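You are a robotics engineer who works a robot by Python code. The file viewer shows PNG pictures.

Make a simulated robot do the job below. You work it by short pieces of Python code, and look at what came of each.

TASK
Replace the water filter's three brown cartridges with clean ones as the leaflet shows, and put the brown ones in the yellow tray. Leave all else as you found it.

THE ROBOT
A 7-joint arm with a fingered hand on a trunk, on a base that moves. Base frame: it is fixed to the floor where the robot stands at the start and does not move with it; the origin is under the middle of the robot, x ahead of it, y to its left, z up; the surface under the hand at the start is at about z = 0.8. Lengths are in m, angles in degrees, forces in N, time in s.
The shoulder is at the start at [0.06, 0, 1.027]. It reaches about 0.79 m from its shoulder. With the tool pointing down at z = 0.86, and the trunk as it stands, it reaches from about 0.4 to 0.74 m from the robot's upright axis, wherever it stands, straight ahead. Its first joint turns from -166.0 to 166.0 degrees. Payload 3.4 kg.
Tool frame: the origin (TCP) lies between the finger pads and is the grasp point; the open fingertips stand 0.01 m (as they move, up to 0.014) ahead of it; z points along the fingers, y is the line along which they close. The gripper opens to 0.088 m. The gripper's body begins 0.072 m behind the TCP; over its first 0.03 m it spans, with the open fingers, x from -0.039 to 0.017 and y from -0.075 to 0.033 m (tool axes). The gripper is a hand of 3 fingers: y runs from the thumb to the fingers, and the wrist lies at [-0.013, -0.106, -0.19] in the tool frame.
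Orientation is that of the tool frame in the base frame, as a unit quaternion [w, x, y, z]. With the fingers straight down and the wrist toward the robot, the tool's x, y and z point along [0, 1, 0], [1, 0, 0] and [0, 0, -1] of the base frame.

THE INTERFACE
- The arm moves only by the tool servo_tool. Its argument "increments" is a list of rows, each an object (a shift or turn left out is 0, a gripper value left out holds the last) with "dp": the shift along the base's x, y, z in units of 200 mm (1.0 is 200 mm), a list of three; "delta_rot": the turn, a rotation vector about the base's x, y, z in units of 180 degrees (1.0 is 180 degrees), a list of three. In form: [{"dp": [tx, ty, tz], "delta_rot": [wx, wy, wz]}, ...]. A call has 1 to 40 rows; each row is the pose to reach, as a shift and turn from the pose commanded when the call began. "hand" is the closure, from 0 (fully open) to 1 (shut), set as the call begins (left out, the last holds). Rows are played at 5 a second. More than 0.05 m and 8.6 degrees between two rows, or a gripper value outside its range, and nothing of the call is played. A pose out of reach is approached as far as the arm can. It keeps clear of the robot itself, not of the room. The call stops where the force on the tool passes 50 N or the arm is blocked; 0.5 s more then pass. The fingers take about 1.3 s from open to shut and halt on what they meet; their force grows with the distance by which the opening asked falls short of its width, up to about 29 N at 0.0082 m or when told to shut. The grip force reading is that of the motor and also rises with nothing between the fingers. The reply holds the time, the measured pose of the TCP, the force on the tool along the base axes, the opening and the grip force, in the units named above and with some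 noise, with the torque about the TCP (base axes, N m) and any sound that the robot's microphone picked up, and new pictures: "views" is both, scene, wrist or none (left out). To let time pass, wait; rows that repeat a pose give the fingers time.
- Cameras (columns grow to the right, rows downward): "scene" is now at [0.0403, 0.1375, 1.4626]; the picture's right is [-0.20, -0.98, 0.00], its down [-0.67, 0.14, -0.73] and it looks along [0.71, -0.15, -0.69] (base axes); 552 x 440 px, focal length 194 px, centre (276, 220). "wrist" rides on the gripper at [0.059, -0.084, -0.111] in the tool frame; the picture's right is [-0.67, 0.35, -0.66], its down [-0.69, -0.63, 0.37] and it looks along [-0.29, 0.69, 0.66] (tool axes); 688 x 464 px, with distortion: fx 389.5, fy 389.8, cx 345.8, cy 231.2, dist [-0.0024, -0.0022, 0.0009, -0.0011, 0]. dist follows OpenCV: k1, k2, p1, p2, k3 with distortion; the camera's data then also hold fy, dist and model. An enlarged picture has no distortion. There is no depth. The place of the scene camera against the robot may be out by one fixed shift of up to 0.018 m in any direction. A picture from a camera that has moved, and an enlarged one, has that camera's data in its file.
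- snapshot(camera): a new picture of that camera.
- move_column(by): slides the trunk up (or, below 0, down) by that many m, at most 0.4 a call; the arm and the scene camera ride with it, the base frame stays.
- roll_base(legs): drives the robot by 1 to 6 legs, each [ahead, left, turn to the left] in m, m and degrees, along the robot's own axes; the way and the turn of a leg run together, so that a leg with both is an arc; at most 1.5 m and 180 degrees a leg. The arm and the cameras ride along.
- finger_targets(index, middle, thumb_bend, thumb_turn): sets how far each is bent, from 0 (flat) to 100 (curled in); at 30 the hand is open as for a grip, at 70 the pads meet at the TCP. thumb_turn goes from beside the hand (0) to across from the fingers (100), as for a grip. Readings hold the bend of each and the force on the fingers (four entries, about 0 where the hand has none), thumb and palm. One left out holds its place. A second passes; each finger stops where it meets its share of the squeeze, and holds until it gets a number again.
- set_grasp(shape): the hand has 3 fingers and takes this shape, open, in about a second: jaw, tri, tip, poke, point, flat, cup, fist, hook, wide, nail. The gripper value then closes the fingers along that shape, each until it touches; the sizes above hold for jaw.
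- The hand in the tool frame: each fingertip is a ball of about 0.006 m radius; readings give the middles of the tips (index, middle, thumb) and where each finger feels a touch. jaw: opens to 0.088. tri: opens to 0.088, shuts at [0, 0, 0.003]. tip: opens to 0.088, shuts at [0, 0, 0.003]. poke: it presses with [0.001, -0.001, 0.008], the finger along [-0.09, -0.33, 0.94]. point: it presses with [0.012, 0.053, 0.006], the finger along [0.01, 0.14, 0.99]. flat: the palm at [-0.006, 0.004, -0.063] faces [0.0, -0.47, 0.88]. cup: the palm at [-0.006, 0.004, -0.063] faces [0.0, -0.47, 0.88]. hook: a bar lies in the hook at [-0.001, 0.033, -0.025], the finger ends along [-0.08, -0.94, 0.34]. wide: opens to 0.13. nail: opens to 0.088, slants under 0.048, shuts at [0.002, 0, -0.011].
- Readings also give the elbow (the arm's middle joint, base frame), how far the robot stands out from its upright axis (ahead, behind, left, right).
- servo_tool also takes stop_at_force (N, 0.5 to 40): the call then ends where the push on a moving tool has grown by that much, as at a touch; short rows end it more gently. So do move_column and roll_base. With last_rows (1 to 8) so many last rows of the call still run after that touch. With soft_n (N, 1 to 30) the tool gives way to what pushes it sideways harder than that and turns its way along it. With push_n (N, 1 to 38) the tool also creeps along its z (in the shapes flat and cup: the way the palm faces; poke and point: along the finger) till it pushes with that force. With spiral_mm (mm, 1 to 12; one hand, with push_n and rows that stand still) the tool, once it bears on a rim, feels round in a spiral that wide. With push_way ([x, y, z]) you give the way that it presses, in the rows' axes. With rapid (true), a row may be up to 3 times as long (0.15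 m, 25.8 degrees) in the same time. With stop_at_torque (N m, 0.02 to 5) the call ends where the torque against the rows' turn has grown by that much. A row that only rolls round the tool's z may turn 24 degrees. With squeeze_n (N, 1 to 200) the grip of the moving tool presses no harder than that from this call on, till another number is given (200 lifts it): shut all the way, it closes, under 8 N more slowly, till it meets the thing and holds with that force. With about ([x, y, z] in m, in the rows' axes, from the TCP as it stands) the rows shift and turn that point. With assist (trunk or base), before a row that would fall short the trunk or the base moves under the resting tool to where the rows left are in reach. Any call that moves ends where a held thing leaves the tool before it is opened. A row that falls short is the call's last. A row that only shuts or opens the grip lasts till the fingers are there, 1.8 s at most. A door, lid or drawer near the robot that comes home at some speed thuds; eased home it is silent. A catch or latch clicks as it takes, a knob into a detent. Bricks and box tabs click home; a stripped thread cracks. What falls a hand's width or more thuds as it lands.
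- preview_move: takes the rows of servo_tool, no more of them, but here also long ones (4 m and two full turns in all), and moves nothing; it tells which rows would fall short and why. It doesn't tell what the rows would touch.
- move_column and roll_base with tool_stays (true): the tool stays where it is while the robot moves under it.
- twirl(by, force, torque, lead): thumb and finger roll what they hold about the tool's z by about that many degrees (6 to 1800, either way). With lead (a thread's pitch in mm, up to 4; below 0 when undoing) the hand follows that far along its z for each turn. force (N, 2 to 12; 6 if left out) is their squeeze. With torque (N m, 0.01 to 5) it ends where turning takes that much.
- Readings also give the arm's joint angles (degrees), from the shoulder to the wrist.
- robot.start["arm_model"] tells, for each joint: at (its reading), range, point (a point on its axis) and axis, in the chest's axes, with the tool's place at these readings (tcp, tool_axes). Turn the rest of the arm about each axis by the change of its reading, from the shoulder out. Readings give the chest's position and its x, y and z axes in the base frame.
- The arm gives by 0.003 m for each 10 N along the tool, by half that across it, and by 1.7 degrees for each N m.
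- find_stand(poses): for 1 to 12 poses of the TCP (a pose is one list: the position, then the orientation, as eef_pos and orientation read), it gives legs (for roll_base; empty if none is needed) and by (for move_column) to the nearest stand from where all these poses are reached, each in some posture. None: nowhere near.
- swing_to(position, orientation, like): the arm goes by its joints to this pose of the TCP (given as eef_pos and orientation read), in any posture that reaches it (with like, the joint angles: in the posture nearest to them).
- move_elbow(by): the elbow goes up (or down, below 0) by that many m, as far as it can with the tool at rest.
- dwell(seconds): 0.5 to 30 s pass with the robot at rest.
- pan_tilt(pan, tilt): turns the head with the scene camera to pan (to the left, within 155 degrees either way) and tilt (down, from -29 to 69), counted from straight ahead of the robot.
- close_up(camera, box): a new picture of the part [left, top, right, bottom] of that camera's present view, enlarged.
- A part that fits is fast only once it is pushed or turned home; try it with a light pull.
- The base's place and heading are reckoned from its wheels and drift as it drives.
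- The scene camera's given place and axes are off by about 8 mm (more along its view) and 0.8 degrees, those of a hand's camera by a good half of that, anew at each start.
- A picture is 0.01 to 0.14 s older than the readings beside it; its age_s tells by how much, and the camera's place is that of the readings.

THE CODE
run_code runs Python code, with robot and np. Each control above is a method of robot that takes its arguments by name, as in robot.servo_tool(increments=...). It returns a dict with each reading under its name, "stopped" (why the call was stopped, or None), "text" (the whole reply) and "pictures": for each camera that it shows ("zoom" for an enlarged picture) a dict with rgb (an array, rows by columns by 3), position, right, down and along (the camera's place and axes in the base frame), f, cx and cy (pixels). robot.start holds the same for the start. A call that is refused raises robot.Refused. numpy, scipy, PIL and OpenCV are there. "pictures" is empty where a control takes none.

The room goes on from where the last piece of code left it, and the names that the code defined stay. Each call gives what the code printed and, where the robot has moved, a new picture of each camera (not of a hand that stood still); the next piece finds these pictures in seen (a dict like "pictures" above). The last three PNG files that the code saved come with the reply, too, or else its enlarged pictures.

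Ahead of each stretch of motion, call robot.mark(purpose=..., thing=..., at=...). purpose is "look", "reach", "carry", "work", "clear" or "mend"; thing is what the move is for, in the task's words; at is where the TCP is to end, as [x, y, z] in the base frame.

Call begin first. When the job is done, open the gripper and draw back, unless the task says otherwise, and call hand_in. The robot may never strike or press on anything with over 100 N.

Request:
begin()

```text
The code runs in /workdir/runs/start0.
time_s: 0.0
eef_pos: [0.4466, -0.1162, 1.0692]
orientation: [0.0, 0.708, 0.707, 0.0]
ft_force: [0.9, -0.7, -1.2]
moment: [0.01, 0.01, 0.0]
gripper_width: 0.0875
gripper_force: 0.0
shape: jaw
bend: [30.0, 30.0, 30.0, 97.0]
finger forces: [0.1, 0.0, 0.0, 0.0, 0.1, 0.0]
fingertips: [[0.0058, 0.049, 0.0023], [-0.0094, 0.05, 0.0024], [0.0004, -0.0496, 0.001]]
joint angles: [-1.6, -8.6, -23.8, 109.6, 14.5, 44.6, -30.3]
elbow: [0.0525, -0.0146, 1.2872]
trunk travel left (down, up): [-0.5, 0.09]
robot x, y, heading: [-0.0016, -0.0013, -0.1]
stands out: [0.511, 0.245, 0.239, 0.237]
chest position: [-0.0015, 0.0008, 1.0264]
chest axes: [[1.0, 0.0, 0.0005], [0.0, 1.0, -0.0004], [-0.0005, 0.0004, 1.0]]
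head pan, tilt: [-11.8, 43.4]
at 0 s; pictures: scene, wrist
```

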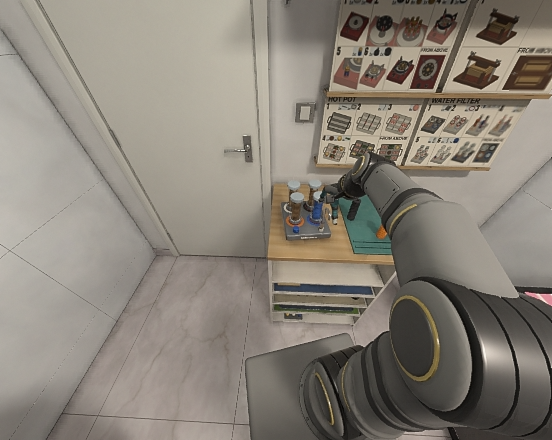

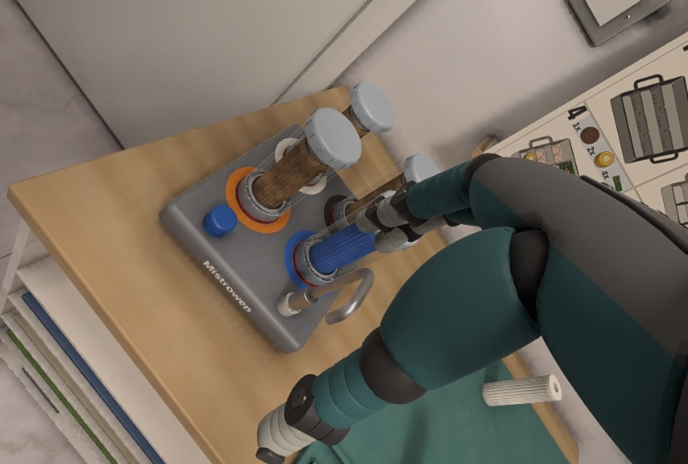

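```python
import numpy as np
from PIL import Image
print(robot.start.keys())
print(robot.start["arm_model"])
r=robot.close_up(camera="scene", box=[405,92,530,175])
print(r['text'])
Image.fromarray(r['pictures']['zoom']['rgb']).save('a.png')
r=robot.close_up(camera="scene", box=[265,165,405,265])
Image.fromarray(r['pictures']['zoom']['rgb']).save('b.png')
print({k:v for k,v in r['pictures']['zoom'].items() if k!='rgb'}, r['pictures']['zoom']['rgb'].shape)
```

```text
dict_keys(['stopped', 'text', 'time_s', 'eef_pos', 'orientation', 'ft_force', 'moment', 'gripper_width', 'gripper_force', 'shape', 'bend', 'finger forces', 'fingertips', 'joint angles', 'elbow', 'trunk travel left (down, up)', 'robot x, y, heading', 'stands out', 'chest position', 'chest axes', 'head pan, tilt', 'pictures', 'arm_model'])
{'at': [-1.62, -8.59, -23.82, 109.64, 14.55, 44.61, -30.33], 'range': [[-164.0, 164.0], [-84.0, 118.0], [-147.0, 147.0], [2.0, 147.0], [-164.0, 164.0], [-115.0, 115.0], [-172.0, 172.0]], 'point': [[0.0605, -0.0003, -0.1532], [0.0606, -0.0004, 0.0003], [0.0489, -0.0007, 0.0776], [0.0532, -0.0145, 0.2625], [0.1496, -0.0543, 0.2756], [0.3424, -0.1292, 0.2324], [0.3844, -0.1292, 0.1765]], 'axis': [[-0.0005, 0.0004, -1.0], [-0.0282, 0.9996, 0.0004], [-0.1487, -0.0046, 0.9889], [0.3734, 0.9257, 0.0604], [0.9124, -0.3547, -0.2043], [0.4035, 0.863, 0.3039], [0.6014, 0.0002, -0.799]], 'slides': [False, False, False, False, False, False, False], 'tcp': [0.4482, -0.1165, 0.0426], 'tool_axes': [[0.0001, 1.0, 0.0003], [1.0, -0.0001, -0.0006], [-0.0006, 0.0003, -1.0]]}
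4.42 times; it has an f, cx and cy of its own
{'position': array([0.0403, 0.1375, 1.4626]), 'right': array([-2.037e-01, -9.790e-01,  2.000e-04]), 'down': array([-0.6719,  0.1396, -0.7274]), 'along': array([ 0.7121, -0.1484, -0.6862]), 'f': 764.4, 'cx': 43.4, 'cy': 239.7, 'age_s': 0.039} (440, 552, 3)
at 0 s; pictures: a.png, b.png
```

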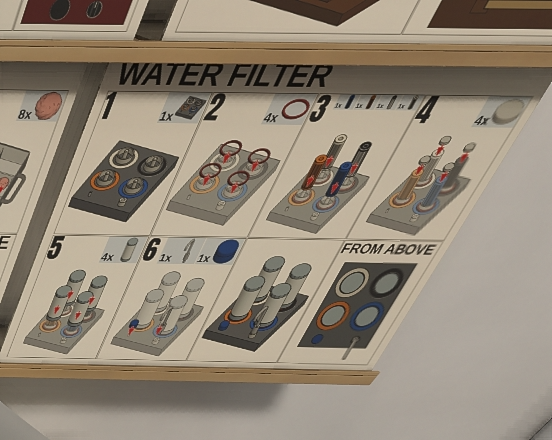

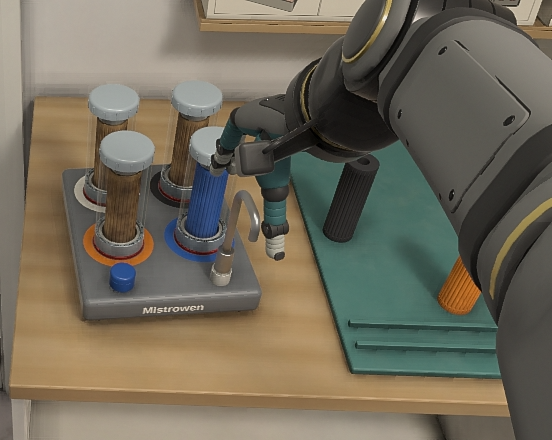

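```python
def zoom(cam,box,name,up=2):
    r=robot.close_up(camera=cam, box=box)
    z=r['pictures']['zoom']
    im=Image.fromarray(z['rgb'])
    if up!=1: im=im.resize((im.width*up,im.height*up),Image.LANCZOS)
    im.save(name)
    return z
z=zoom("scene",[415,104,480,150],'a.png')
z=zoom("scene",[460,104,525,150],'b.png')
z=zoom("scene",[410,135,510,175],'c.png')
```

```text
at 0 s; pictures: a.png, b.png, c.png
```

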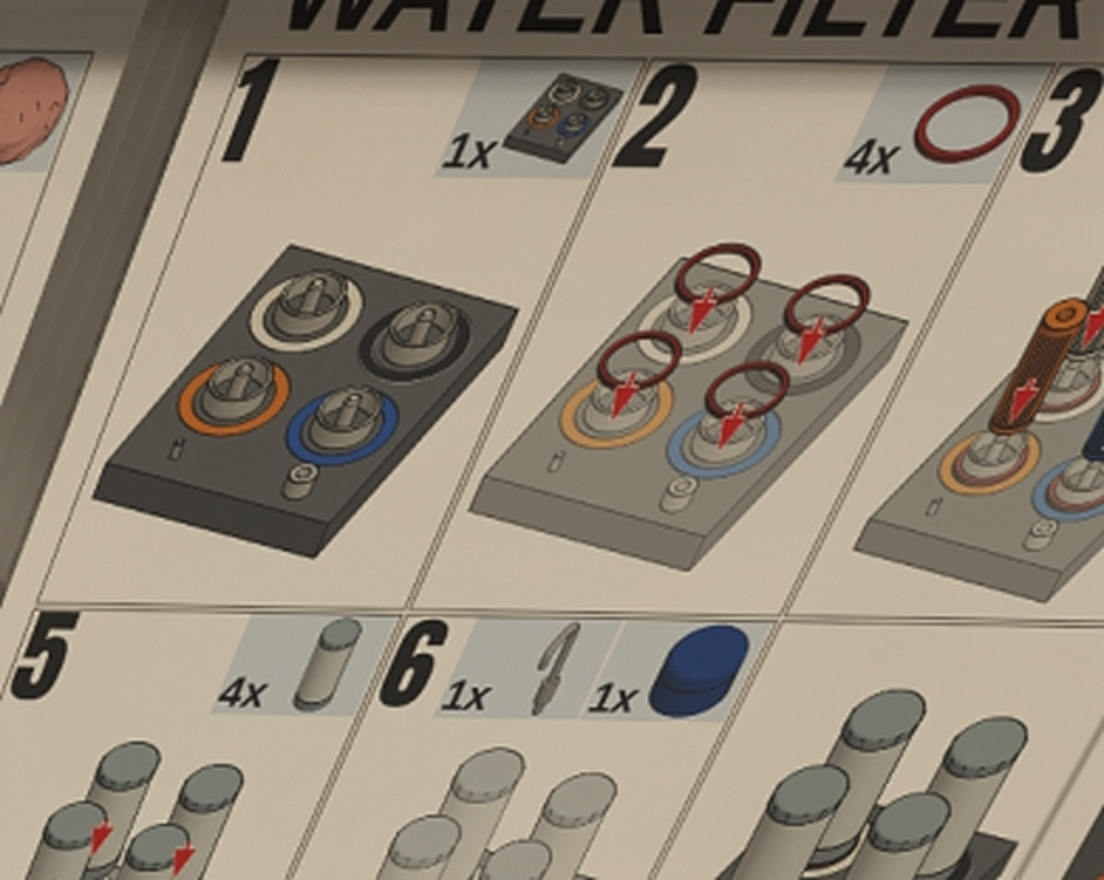

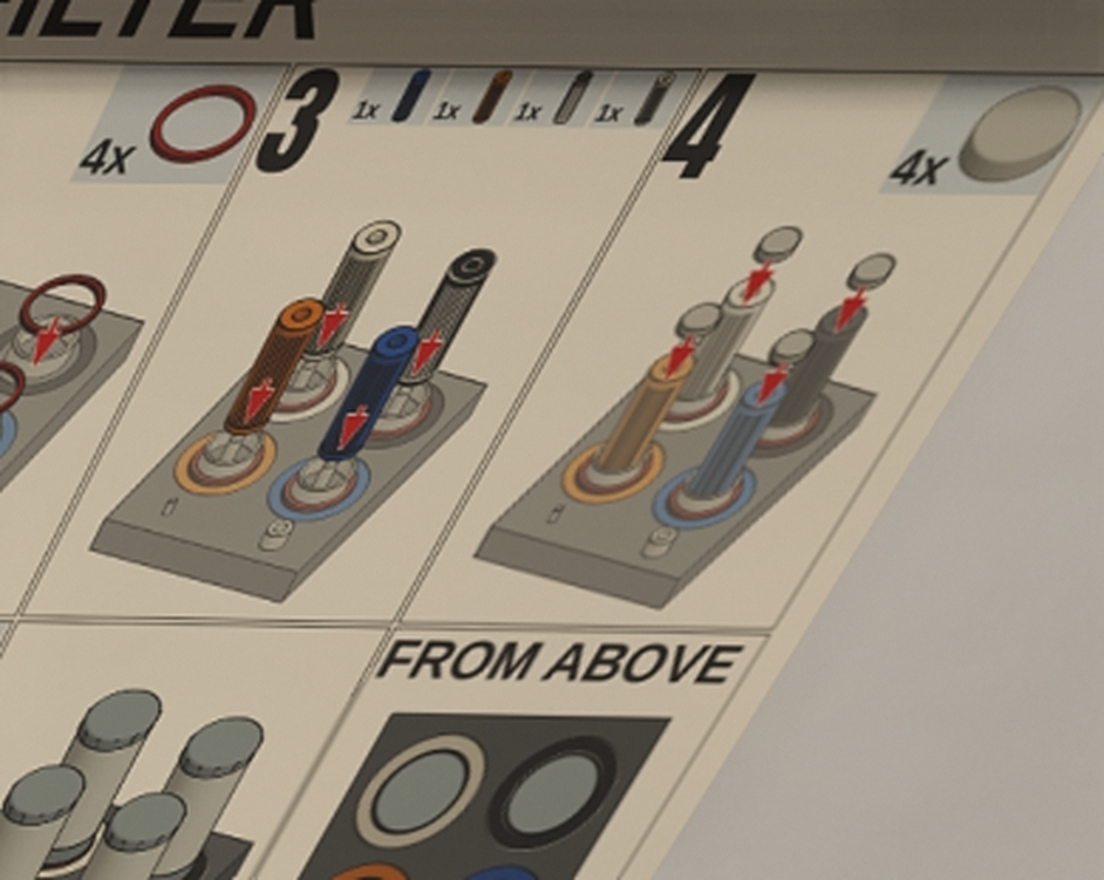

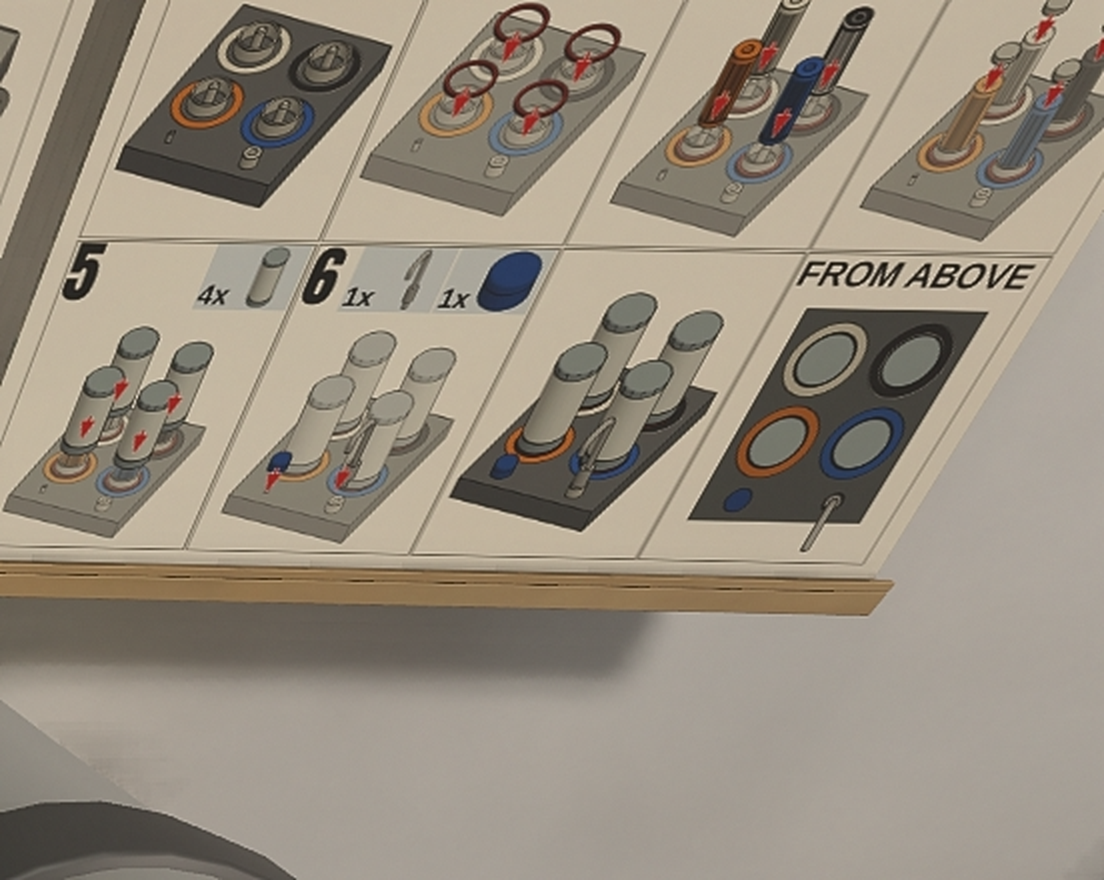

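```python
z=zoom("scene",[275,175,345,245],'a.png')
z=zoom("wrist",[200,70,440,300],'b.png')
z=zoom("scene",[330,170,420,260],'c.png')
```

```text
at 0 s; pictures: a.png, b.png, c.png
```

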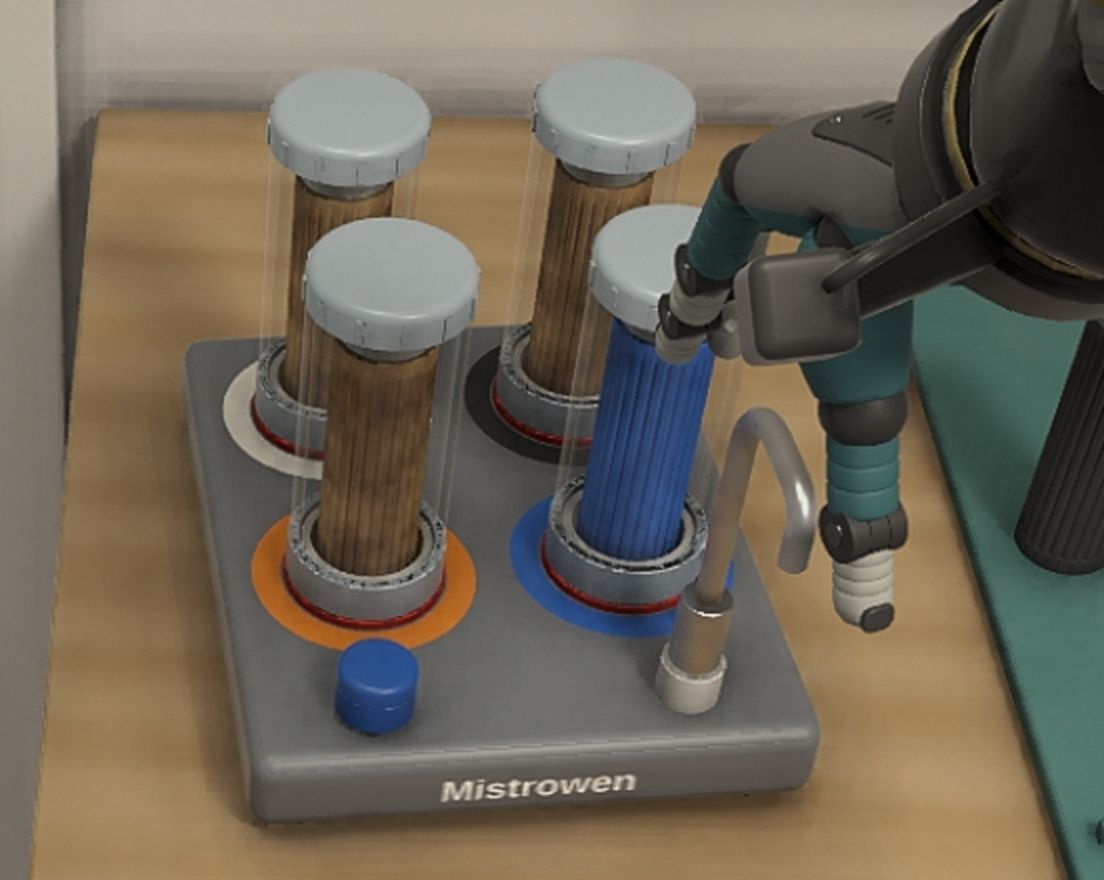

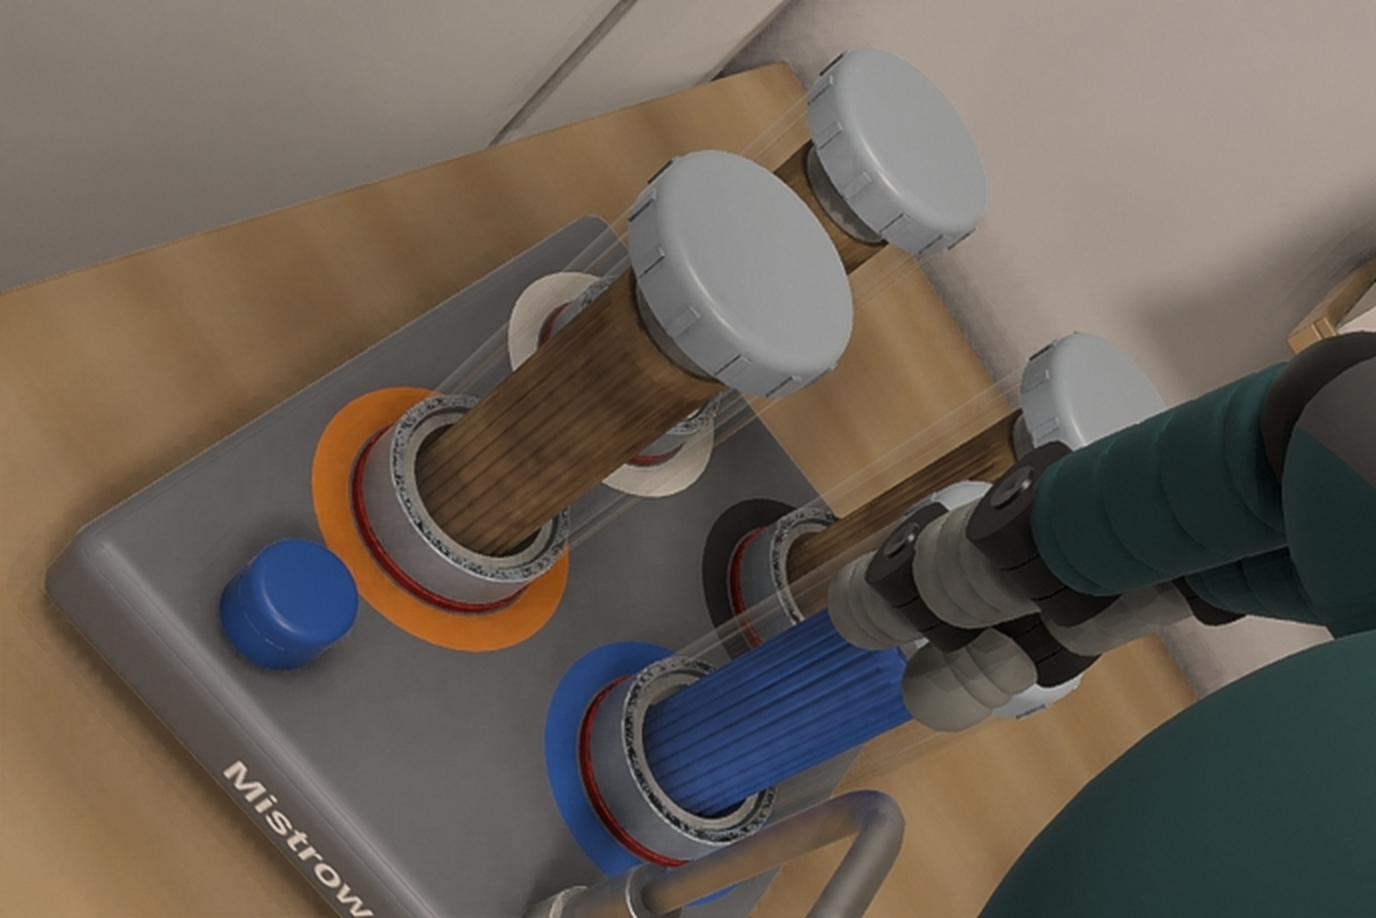

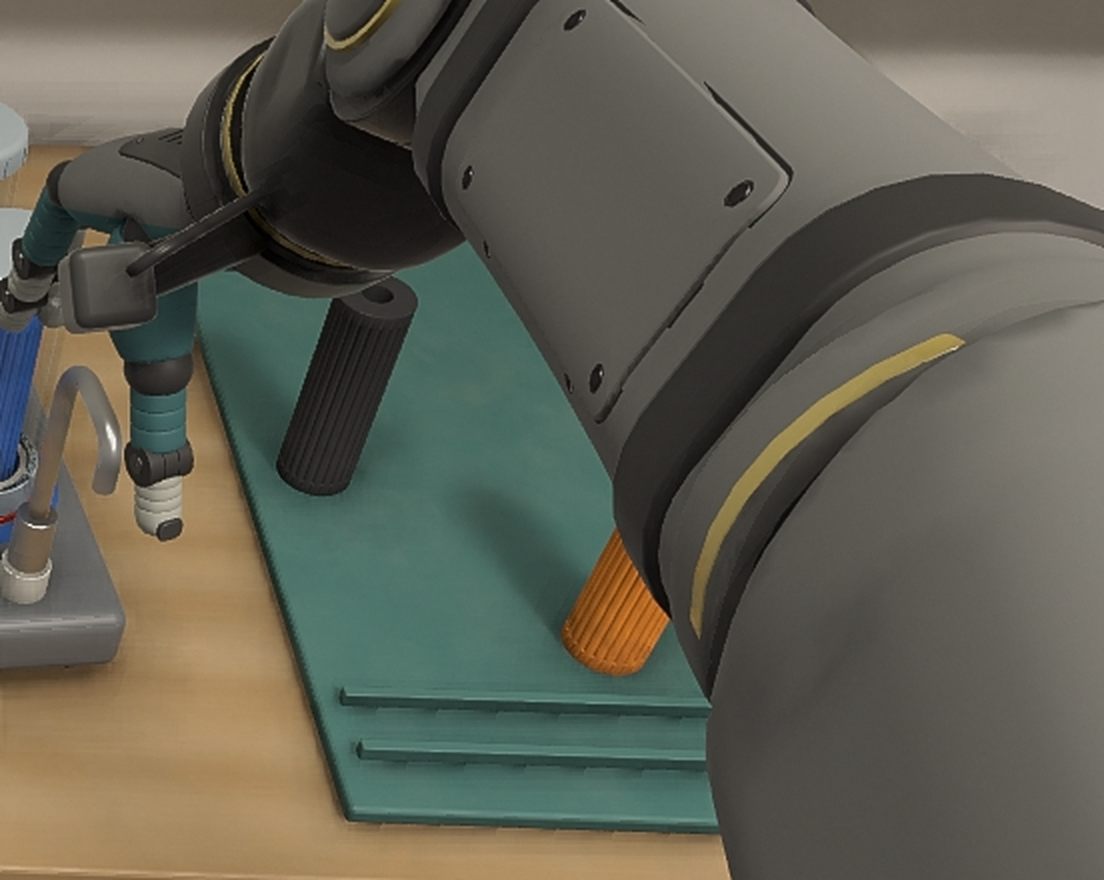

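```python
import cv2, pickle
from scipy.spatial.transform import Rotation as Rot
def ray(p,u,v,up=1):
    if up!=1:
        u=(u+0.5)/up-0.5; v=(v+0.5)/up-0.5
    if 'dist' in p and p.get('dist') is not None:
        K=np.array([[p['f'],0,p['cx']],[0,p.get('fy',p['f']),p['cy']],[0,0,1]])
        x,y=cv2.undistortPoints(np.array([[[u,v]]],float),K,np.array(p['dist'],float))[0,0]
    else:
        x=(u-p['cx'])/p['f']; y=(v-p['cy'])/p.get('fy',p['f'])
    d=x*np.array(p['right'])+y*np.array(p['down'])+np.array(p['along'])
    return np.array(p['position'],float), d/np.linalg.norm(d)
def onz(p,u,v,z,up=1):
    o,d=ray(p,u,v,up); return o+d*(z-o[2])/d[2]
def tri(rays):
    A=np.zeros((3,3));b=np.zeros(3)
    for o,d in rays:
        M=np.eye(3)-np.outer(d,d);A+=M;b+=M@o
    x=np.linalg.solve(A,b)
    return x,[float(np.linalg.norm((np.eye(3)-np.outer(d,d))@(x-o))) for o,d in rays]
def proj(p,X,up=1):
    X=np.atleast_2d(X)-np.array(p['position'])
    zc=X@np.array(p['along']);x=X@np.array(p['right'])/zc;y=X@np.array(p['down'])/zc
    if p.get('dist') is not None:
        k1,k2,p1,p2,k3=p['dist'];r2=x*x+y*y;ra=1+k1*r2+k2*r2*r2+k3*r2**3
        x,y=x*ra+2*p1*x*y+p2*(r2+2*x*x), y*ra+p1*(r2+2*y*y)+2*p2*x*y
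    u=p['f']*x+p['cx'];v=p.get('fy',p['f'])*y+p['cy']
    return np.stack([(u+.5)*up-.5,(v+.5)*up-.5],1)
np.set_printoptions(precision=4,suppress=True)
S0=zoom("scene",[275,175,345,245],'a.png')
W0=zoom("wrist",[200,70,440,300],'b.png')
print({k:v for k,v in W0.items() if k!='rgb'})
pairs={'cap_or':((393,265),(750,262)),'cap_wh':((350,110),(910,140)),'knob':((378,664),(303,592)),'ring_or':((364,572),(440,518)),'ring_bl':((622,556),(668,768))}
for k,(a,b) in pairs.items():
    print(k,*tri([ray(S0,*a,up=2),ray(W0,*b,up=2)]))
import os
os.remove('a.png');os.remove('b.png')
s=robot.start['pictures']['scene']; w=robot.start['pictures']['wrist']
print('table corner',tri([ray(s,267,257),ray(w,8,188)]))
print('table back corner',tri([ray(S0,100,110,2),ray(W0,785,62,2)]))
print(onz(w,490,394,0.8), onz(w,578,460,.8))
```

```text
{'position': array([ 0.3616, -0.0567,  1.1803]), 'right': array([ 0.3473, -0.6698,  0.6564]), 'down': array([-0.6292, -0.6853, -0.3665]), 'along': array([ 0.6954, -0.2857, -0.6594]), 'f': 775.9, 'cx': 395.0, 'cy': 321.6, 'age_s': 0.023}
cap_or [ 0.7082 -0.0985  0.9429] [0.003592760507360288, 0.0035927605073602705]
cap_wh [ 0.818  -0.1137  0.9397] [0.0007607936526657853, 0.0007607936526655969]
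knob [ 0.6027 -0.0741  0.8497] [0.0057228841359119355, 0.00572288413591196]
ring_or [ 0.6764 -0.0911  0.8217] [0.005718904329311641, 0.005718904329311558]
ring_bl [ 0.6551 -0.1872  0.834 ] [0.005960351295316285, 0.0059603512953164154]
table corner (array([0.5216, 0.0716, 0.7846]), [0.006181407544889966, 0.0061814075448899785])
table back corner (array([ 1.1471, -0.0791,  0.7376]), [0.00021809779235363542, 0.0002180977923537863])
[ 0.7368 -0.605   0.8   ] [ 0.7824 -0.9167  0.8   ]
at 0 s; pictures: 010_zoom.png, 011_zoom.png
```

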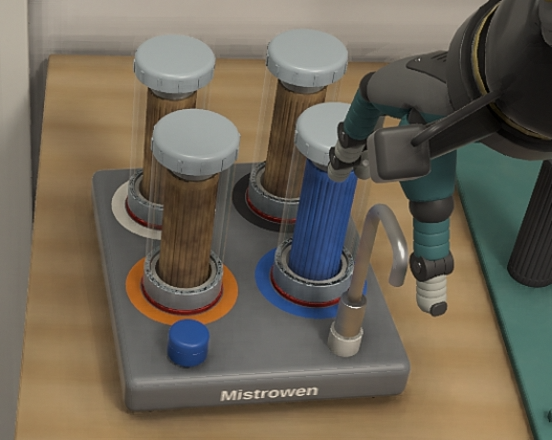

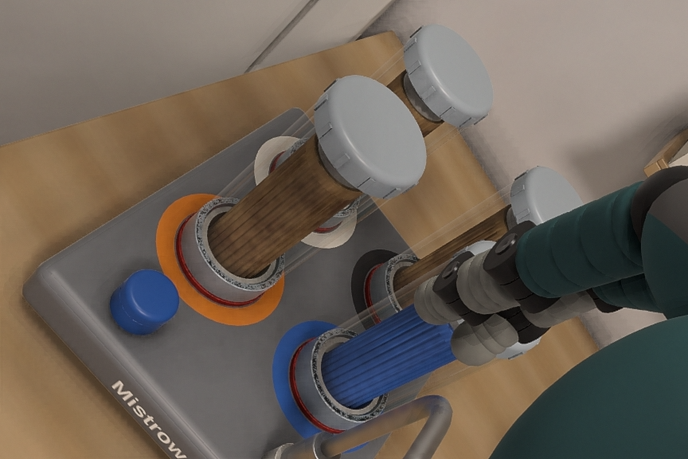

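```python
robot.mark(purpose="look", thing="yellow tray", at=[0.4466,-0.1162,1.0692])
r=robot.pan_tilt(pan=-45,tilt=43)
print(r['text'])
print({k:v for k,v in r['pictures']['scene'].items() if k!='rgb'})
```

```text
time_s: 1.4
eef_pos: [0.447, -0.116, 1.0692]
orientation: [0.001, 0.708, 0.707, 0.001]
ft_force: [-0.9, 0.1, 0.1]
moment: [0.04, -0.01, 0.03]
gripper_width: 0.0875
gripper_force: 0.0
shape: jaw
bend: [30.0, 30.0, 30.0, 97.0]
finger forces: [0.0, 0.1, 0.0, 0.0, 0.1, 0.0]
fingertips: [[0.0058, 0.049, 0.0023], [-0.0094, 0.05, 0.0024], [0.0004, -0.0496, 0.001]]
joint angles: [-1.6, -8.5, -23.8, 109.6, 14.5, 44.5, -30.3]
elbow: [0.0525, -0.0146, 1.2872]
trunk travel left (down, up): [-0.5, 0.09]
robot x, y, heading: [-0.0016, -0.0013, -0.1]
stands out: [0.511, 0.245, 0.237, 0.237]
chest position: [-0.0015, 0.0008, 1.0264]
chest axes: [[1.0, 0.0, 0.0005], [0.0, 1.0, -0.0003], [-0.0005, 0.0003, 1.0]]
head pan, tilt: [-45.1, 43.0]
{'position': array([0.0124, 0.085 , 1.4634]), 'right': array([-0.7081, -0.7061, -0.0001]), 'down': array([-0.4809,  0.4824, -0.7321]), 'along': array([ 0.517 , -0.5183, -0.6812]), 'f': 193.9, 'cx': 276.0, 'cy': 220.0, 'age_s': 0.031}
at 1 s; pictures: scene, wrist
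```

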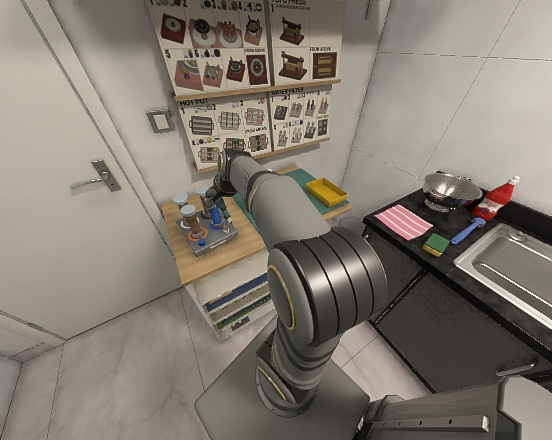

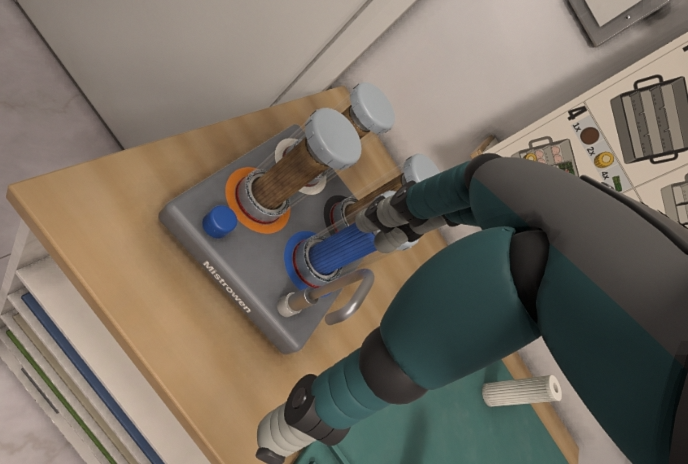

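```python
S1=seen['scene']
S1a=zoom("scene",[272,155,364,228],'a.png')
S1b=zoom("scene",[262,85,354,158],'b.png')
S1c=zoom("scene",[160,185,252,258],'c.png')
```

```text
at 1 s; pictures: a.png, b.png, c.png
```

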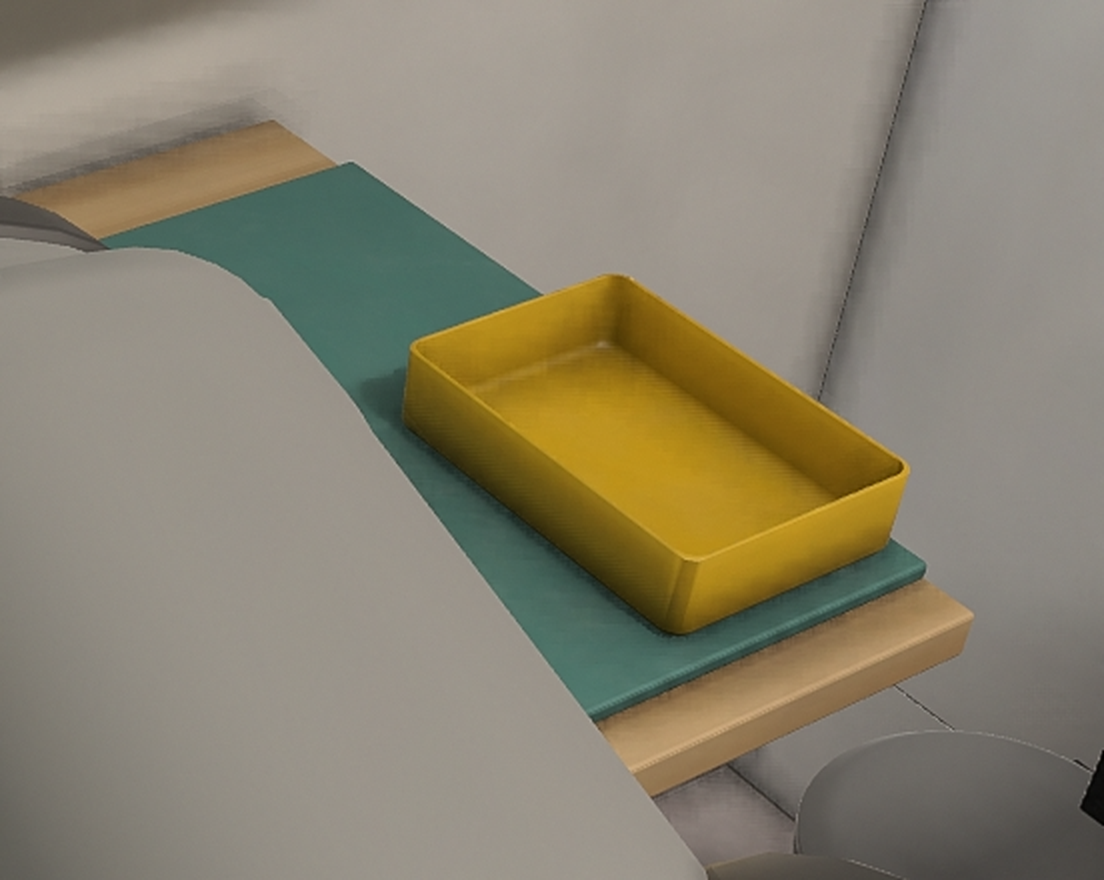

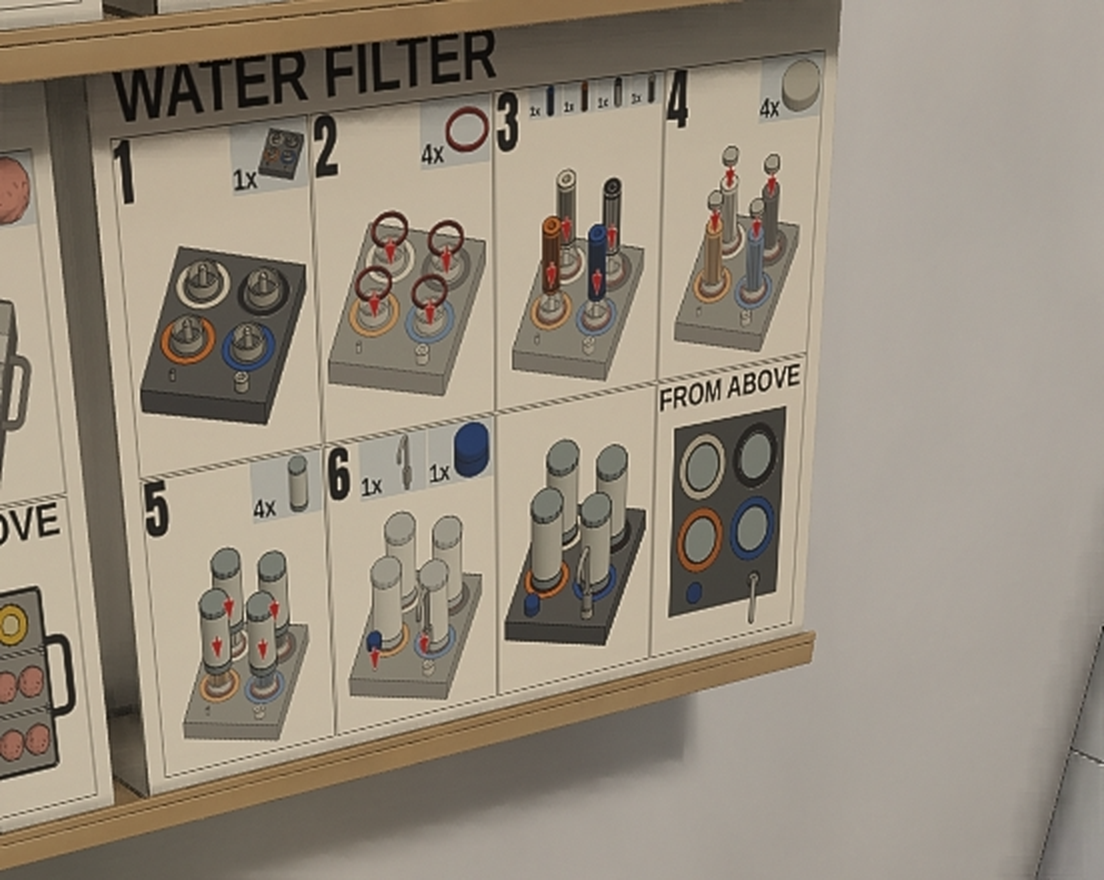

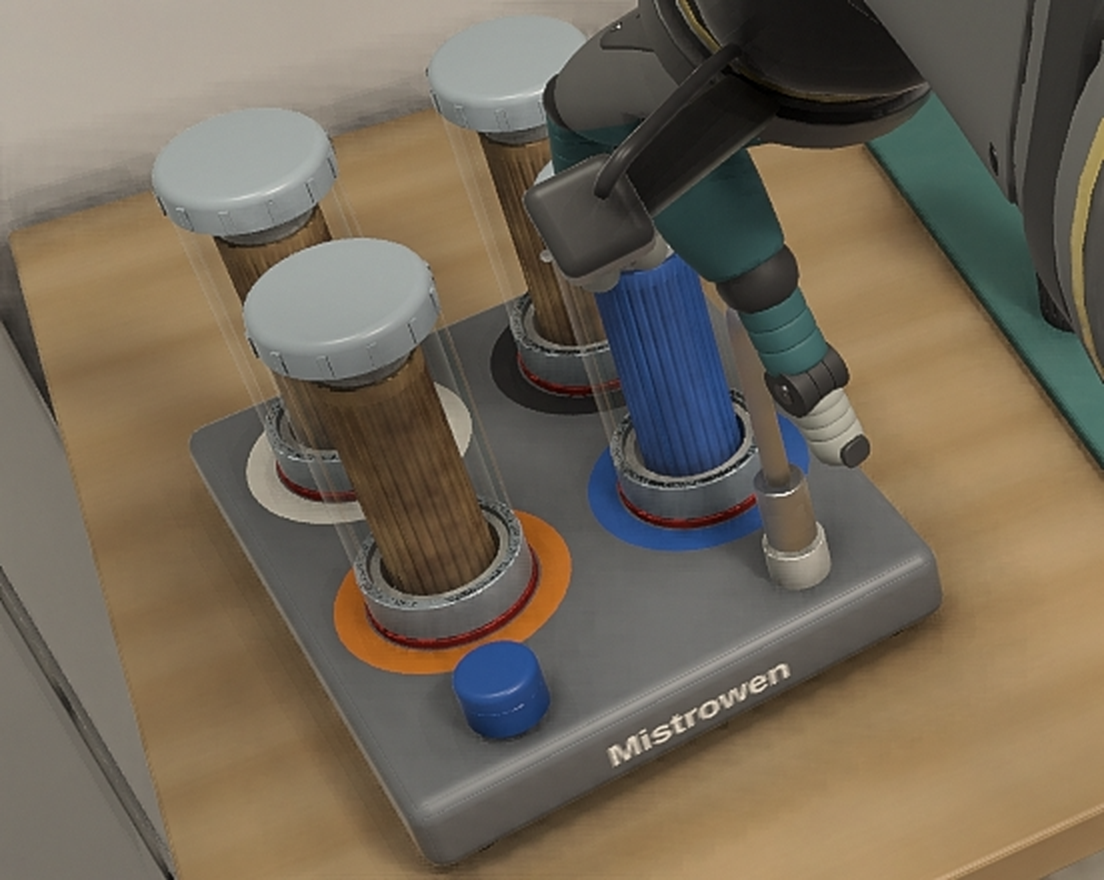

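```python
Z=0.8
print('table FL',onz(s,267,257,Z), onz(S1,181,284,Z))
print('table BL',onz(S0,100,110,Z,2), onz(S1c,10,232,Z,2))
print('table BR',onz(S1a,274,121,Z,2),'FR',onz(S1a,974,614,Z,2))
print('mat BR',onz(S1a,352,162,Z+.005,2),'FR',onz(S1a,926,567,Z+.005,2))
print('tray bottom',onz(S1a,403,425,Z+.005,2),onz(S1a,680,634,Z+.005,2),onz(S1a,890,543,Z+.005,2))
for h in (0.84,0.85,0.86): print(h,[onz(S1a,*q,h,2) for q in [(408,345),(690,563),(912,468),(617,272)]])
print('mat FL',onz(s,353.5,254,Z+.005))
print('black',onz(s,350.7,217.5,Z+.005),'orange',onz(s,381,234.5,Z+.005))
print('white',onz(w,490,394,0.805))
for k,(a,b,c) in {'cap_or':((393,265),(342,295),(750,262)),'cap_wh':((350,110),(243,160),(910,140)),'knob':((378,664),(499,672),(303,592)),'ring_or':((364,572),(452,590),(440,518))}.items():
    print(k,tri([ray(S0,*a,2),ray(S1c,*b,2)]), tri([ray(S0,*a,2),ray(S1c,*b,2),ray(W0,*c,2)]))
print('counter',onz(S1,364,218,0.9),onz(S1,552,330,0.9), 'floor',onz(S1,368,318,0),onz(S1,450,410,0))
print('shelf foot',onz(S1,218,341,0),onz(s,272,321,0),onz(s,355,325,0))
print('base',onz(S1,195,385,0.2),onz(S1,255,340,.2), onz(s,245,358,.2),onz(s,350,333,.2))
print('leaflet ledge', tri([ray(s,316,165),ray(S1,193,169)]), tri([ray(s,490,168),ray(S1,329.5,139)]),tri([ray(s,316,165),ray(w,487,139)]))
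```

```text
table FL [0.5168 0.0762 0.8   ] [0.5194 0.0756 0.8   ]
table BL [ 1.0523 -0.0606  0.8   ] [ 1.056  -0.0626  0.8   ]
table BR [ 0.833  -0.9302  0.8   ] FR [ 0.2977 -0.7959  0.8   ]
mat BR [ 0.7615 -0.9164  0.805 ] FR [ 0.3284 -0.8051  0.805 ]
tray bottom [ 0.5716 -0.7254  0.805 ] [ 0.3813 -0.6837  0.805 ] [ 0.3497 -0.8098  0.805 ]
0.84 [array([ 0.5836, -0.7386,  0.84  ]), array([ 0.3863, -0.6875,  0.84  ]), array([ 0.3541, -0.8203,  0.84  ]), array([ 0.5507, -0.8691,  0.84  ])]
0.85 [array([ 0.5744, -0.7254,  0.85  ]), array([ 0.3803, -0.6751,  0.85  ]), array([ 0.3486, -0.8058,  0.85  ]), array([ 0.542 , -0.8538,  0.85  ])]
0.86 [array([ 0.5653, -0.7122,  0.86  ]), array([ 0.3743, -0.6627,  0.86  ]), array([ 0.3432, -0.7913,  0.86  ]), array([ 0.5334, -0.8385,  0.86  ])]
mat FL [ 0.4548 -0.2789  0.805 ]
black [ 0.6644 -0.3749  0.805 ] orange [ 0.5301 -0.4558  0.805 ]
white [ 0.7318 -0.5978  0.805 ]
cap_or (array([ 0.6919, -0.0929,  0.9593]), [0.0004628126470636315, 0.0004628126470637439]) (array([ 0.71  , -0.0985,  0.9428]), [0.002784275984487959, 0.002062451781473519, 0.004497827573013955])
cap_wh (array([ 0.779 , -0.1014,  0.9659]), [0.0005699181160398146, 0.0005699181160394427]) (array([ 0.8197, -0.1131,  0.9387]), [0.0015732549823120107, 0.0018551574871858523, 0.0006869024960233813])
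knob (array([ 0.6217, -0.0765,  0.836 ]), [0.00021495193510153487, 0.00021495193510161697]) (array([ 0.6003, -0.0726,  0.8545]), [0.004458208022673533, 0.0026396528789051155, 0.007064383649389055])
ring_or (array([ 0.6643, -0.083 ,  0.841 ]), [1.1248780280172043e-05, 1.1248780280134042e-05]) (array([ 0.6721, -0.0884,  0.8288]), [0.0036078906684528234, 0.004361164686427273, 0.00794374288229839])
counter [ 0.1802 -0.6206  0.9   ] [-0.38  -0.557  0.9  ] floor [-0.0739 -0.7635  0.    ] [-0.6045 -0.6257  0.    ]
shelf foot [0.5637 0.0772 0.    ] [0.5433 0.0613 0.    ] [ 0.3995 -0.5013  0.    ]
base [0.4034 0.2663 0.2   ] [ 0.3422 -0.0746  0.2   ] [0.3198 0.2502 0.2   ] [ 0.3165 -0.3637  0.2   ]
leaflet ledge (array([ 0.6912, -0.1591,  1.1064]), [0.006460708025282484, 0.00646070802528231]) (array([ 0.6981, -1.1129,  0.9748]), [0.0033106349398381025, 0.0033106349398381563]) (array([ 0.8563, -0.2379,  1.0088]), [0.005565639082535685, 0.005565639082535647])
at 1 s; pictures: none, as the robot has not moved
```

```python
AM=robot.start['arm_model']
def fk(q,full=False):
    R=np.eye(3);t=np.zeros(3);pts=[];axs=[]
    for i in range(7):
        a=np.array(AM['axis'][i],float);a/=np.linalg.norm(a);p=np.array(AM['point'][i],float)
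        pts.append(R@p+t);axs.append(R@a)
        Ri=Rot.from_rotvec(a*np.radians(q[i]-AM['at'][i])).as_matrix()
        t=t+R@(p-Ri@p);R=R@Ri
    P=R@np.array(AM['tcp'])+t;T=R@np.array(AM['tool_axes']).T
    return (P,T,np.array(pts),np.array(axs)) if full else (P,T)
pts=np.array(AM['point'])
print(np.linalg.norm(pts[3]-pts[1]),np.linalg.norm(pts[5]-pts[3]))
B=zoom("scene",[180,300,400,440],'a.png',up=1)
print(tri([ray(s,245,358),ray(S1,195,385)]))
def Rdown(yaw):
    return Rot.from_euler('z',yaw,degrees=True).as_matrix()@np.array([[0,1,0],[1,0,0],[0,0,-1.]]).T
def quat(R):
    q=Rot.from_matrix(R).as_quat();return [float(q[3]),float(q[0]),float(q[1]),float(q[2])]
def Rq(q): return Rot.from_quat([q[1],q[2],q[3],q[0]]).as_matrix()
poses=[[0.775,-0.10,1.10]+quat(Rdown(5)),[0.775,-0.10,0.92]+quat(Rdown(5)),[0.76,-0.2,1.10]+quat(Rdown(0)),[0.73,-0.6,0.89]+quat(Rdown(-30)),[0.73,-0.6,1.0]+quat(Rdown(-30)),[0.46,-0.767,0.89]+quat(Rdown(-55)),[0.53,-0.456,0.89]+quat(Rdown(-30))]
r=robot.find_stand(poses=poses);print(r['text'])
```

```text
0.2626830980478188 0.31256797660668956
(array([0.1582, 0.1691, 0.9663]), [0.015044983835220498, 0.015044983835220606])
legs: None
by: None
at 1 s; pictures: scene, wrist, a.png
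```

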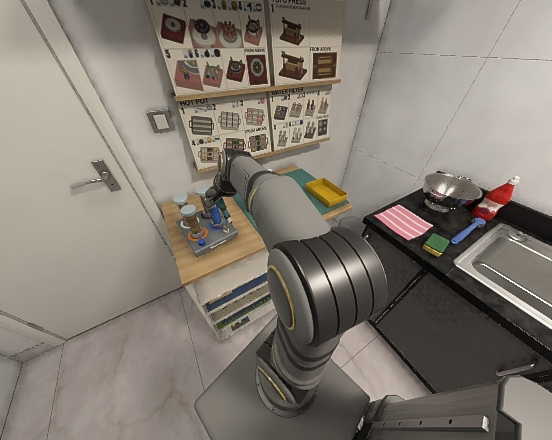

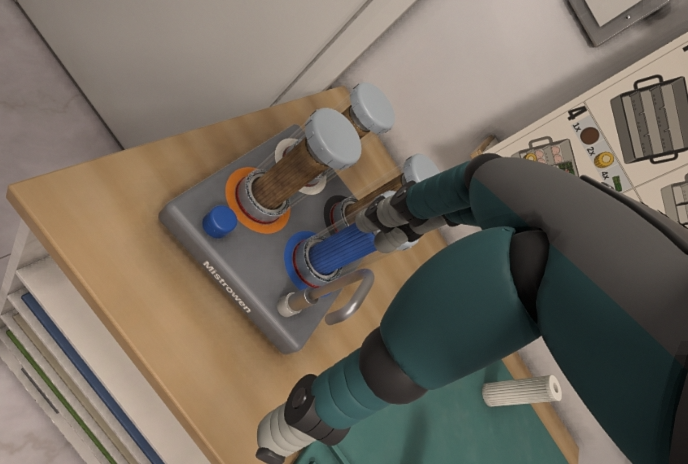

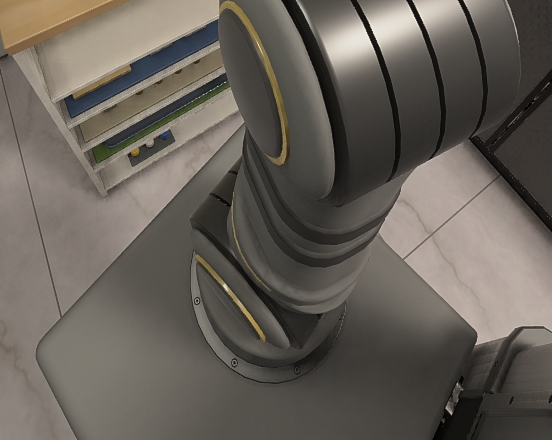

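```python
for z in (0.85,0.873): print(z,onz(s,245,358,z),onz(S1,195,385,z),onz(S1,370,400,z))
from scipy.optimize import least_squares
LO=np.array([a for a,b in AM['range']]);HI=np.array([b for a,b in AM['range']])
def ik(P,R,q0,w=1e-4):
    def f(q):
        p,T=fk(q)
        return np.r_[p-P,0.2*Rot.from_matrix(T@R.T).as_rotvec(),w*np.radians(q-q0)]
    o=least_squares(f,np.clip(q0,LO+1e-3,HI-1e-3),bounds=(LO,HI))
    return o.x,np.linalg.norm(o.fun[:6])
q0=np.array(AM['at'])
T={'or':(0.675,0.082,[0.92,1.10]),'wh':(0.776,0.094,[0.92,1.10]),'bk':(0.78,0,[0.92,1.10]),'cb':(0.736,-0.199,[.89,1.0]),'co':(0.626,-0.311,[.89,1.0]),'cw':(0.856,-0.399,[.89,1.0]),'tray':(0.635,-0.63,[.89,1.0])}
for su,sv,ch in [(0.19,-0.2,1.027),(0.19,-0.2,1.117),(0.21,-0.2,1.08)]:
    print(su,sv,ch)
    for k,(u,v,zs) in T.items():
        for z in zs:
            P=np.array([u-su,v-sv,z-ch]);yaw=np.degrees(np.arctan2(P[1],P[0]-0.06))
            q,e=ik(P,Rdown(yaw),q0)
            print('  ',k,z,round(yaw),np.round(q),round(e,4))
for sub in ([0,1,2],[3,4],[5],[0,1,2,3,4],[0,1,2,6],[1,3,5]):
    print(sub,robot.find_stand(poses=[poses[i] for i in sub])['text'].replace('\n',' '))
```

```text
0.85 [0.1759 0.1922 0.85  ] [0.2022 0.173  0.85  ] [-0.1105 -0.1011  0.85  ]
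0.873 [0.1708 0.1901 0.873 ] [0.1951 0.1697 0.873 ] [-0.1059 -0.0941  0.873 ]
0.19 -0.2 1.027
   or 0.92 34 [-40.  22.  -9. 103.  13.  19. -12.] 0.0
   or 1.1 34 [-36.  13.  -5.  80.   3.  50.  -3.] 0.0
   wh 0.92 29 [-35.  42. -12.  72.  16.  30. -11.] 0.0
   wh 1.1 29 [-34.  41. -14.  39.  13.  64.  -5.] 0.0
   bk 0.92 21 [-29.  34. -13.  85.  17.  25. -13.] 0.0
   bk 1.1 21 [-28.  28. -14.  60.  10.  56.  -6.] 0.0
   cb 0.89 0 [-10.  21. -13. 111.  24.  13. -23.] 0.0
   cb 1.0 0 [-15.  11. -19. 102.   9.  31.  -9.] 0.0
   co 0.89 -16 [ -1.   4. -21. 134.  26.   6. -27.] 0.0
   co 1.0 -16 [  5. -10. -13. 125.  -2.  28.  -0.] 0.0
   cw 0.89 -18 [ 10.  54. -19.  58.  25.  34. -14.] 0.0
   cw 1.0 -18 [ 11.  50. -21.  44.  22.  51.  -9.] 0.0
   tray 0.89 -48 [ 33.  40. -23.  83.  34.  25. -25.] 0.0
   tray 1.0 -48 [ 29.  33. -31.  74.  27.  41. -17.] 0.0
0.19 -0.2 1.117
   or 0.92 34 [-34.  33.  -2. 105.  22.   5. -22.] 0.0
   or 1.1 34 [-37.  15.  -6.  95.   5.  34.  -5.] 0.0
   wh 0.92 29 [-34.  50.  -9.  75.  20.  19. -16.] 0.0
   wh 1.1 29 [-35.  38. -13.  62.  12.  44.  -7.] 0.0
   bk 0.92 21 [-25.  43.  -8.  88.  23.  13. -20.] 0.0
   bk 1.1 21 [-29.  28. -14.  77.  12.  39.  -8.] 0.0
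   cb 0.89 0 [  6.  34.   4. 111.  19.  -2. -22.] 0.0
   cb 1.0 0 [-13.  19. -16. 110.  22.  16. -20.] 0.0
   co 0.89 -16 [ 25.  21.   6. 134.   0. -12.  -3.] 0.0
   co 1.0 -16 [ -5.   0. -24. 133.   9.  10. -11.] 0.0
   cw 0.89 -18 [ 12.  63. -15.  58.  28.  24. -18.] 0.0
   cw 1.0 -18 [ 10.  53. -19.  56.  25.  37. -13.] 0.0
   tray 0.89 -48 [ 42.  49. -11.  84.  35.  12. -30.] 0.0
   tray 1.0 -48 [ 32.  38. -25.  82.  33.  27. -24.] 0.0
0.21 -0.2 1.08
   or 0.92 35 [-38.  25.  -6. 109.  19.   9. -19.] 0.0
   or 1.1 35 [-35.  10.  -3.  94.   2.  39.  -3.] 0.0
   wh 0.92 30 [-36.  43. -10.  81.  18.  21. -15.] 0.0
   wh 1.1 30 [-36.  32. -12.  63.  10.  48.  -6.] 0.0
   bk 0.92 21 [-27.  35. -10.  94.  21.  16. -18.] 0.0
   bk 1.1 21 [-29.  22. -13.  78.   9.  44.  -7.] 0.0
   cb 0.89 0 [  3.  25.   2. 117.  23.   1. -25.] 0.0
   cb 1.0 0 [-16.  11. -19. 113.  13.  20. -13.] 0.0
   co 0.89 -17 [ 29.  10.   9. 139.  -3.  -7.  -0.] 0.0
   co 1.0 -17 [  8.  -9. -11. 134.  -1.  17.  -2.] 0.0
   cw 0.89 -19 [ 11.  54. -16.  68.  28.  24. -19.] 0.0
   cw 1.0 -19 [  8.  45. -21.  63.  24.  38. -14.] 0.0
   tray 0.89 -50 [ 40.  42. -15.  89.  36.  15. -31.] 0.0
   tray 1.0 -50 [ 30.  33. -29.  84.  31.  31. -22.] 0.0
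[0, 1, 2] legs: [[0.225, 0.0, 0.0], [0.0, 0.0, -15.0]] by: 0.0
[3, 4] legs: [[0.15, -0.3, 0.0], [0.0, 0.0, -15.0]] by: 0.0
[5] legs: [[0.075, -0.3, 0.0]] by: 0.0
[0, 1, 2, 3, 4] legs: None by: None
[0, 1, 2, 6] legs: [[0.225, 0.0, 0.0], [0.0, 0.0, -15.0]] by: 0.0
[1, 3, 5] legs: [[0.15, -0.3, 0.0], [0.0, 0.0, -15.0]] by: 0.0
at 1 s; pictures: scene, wrist
```

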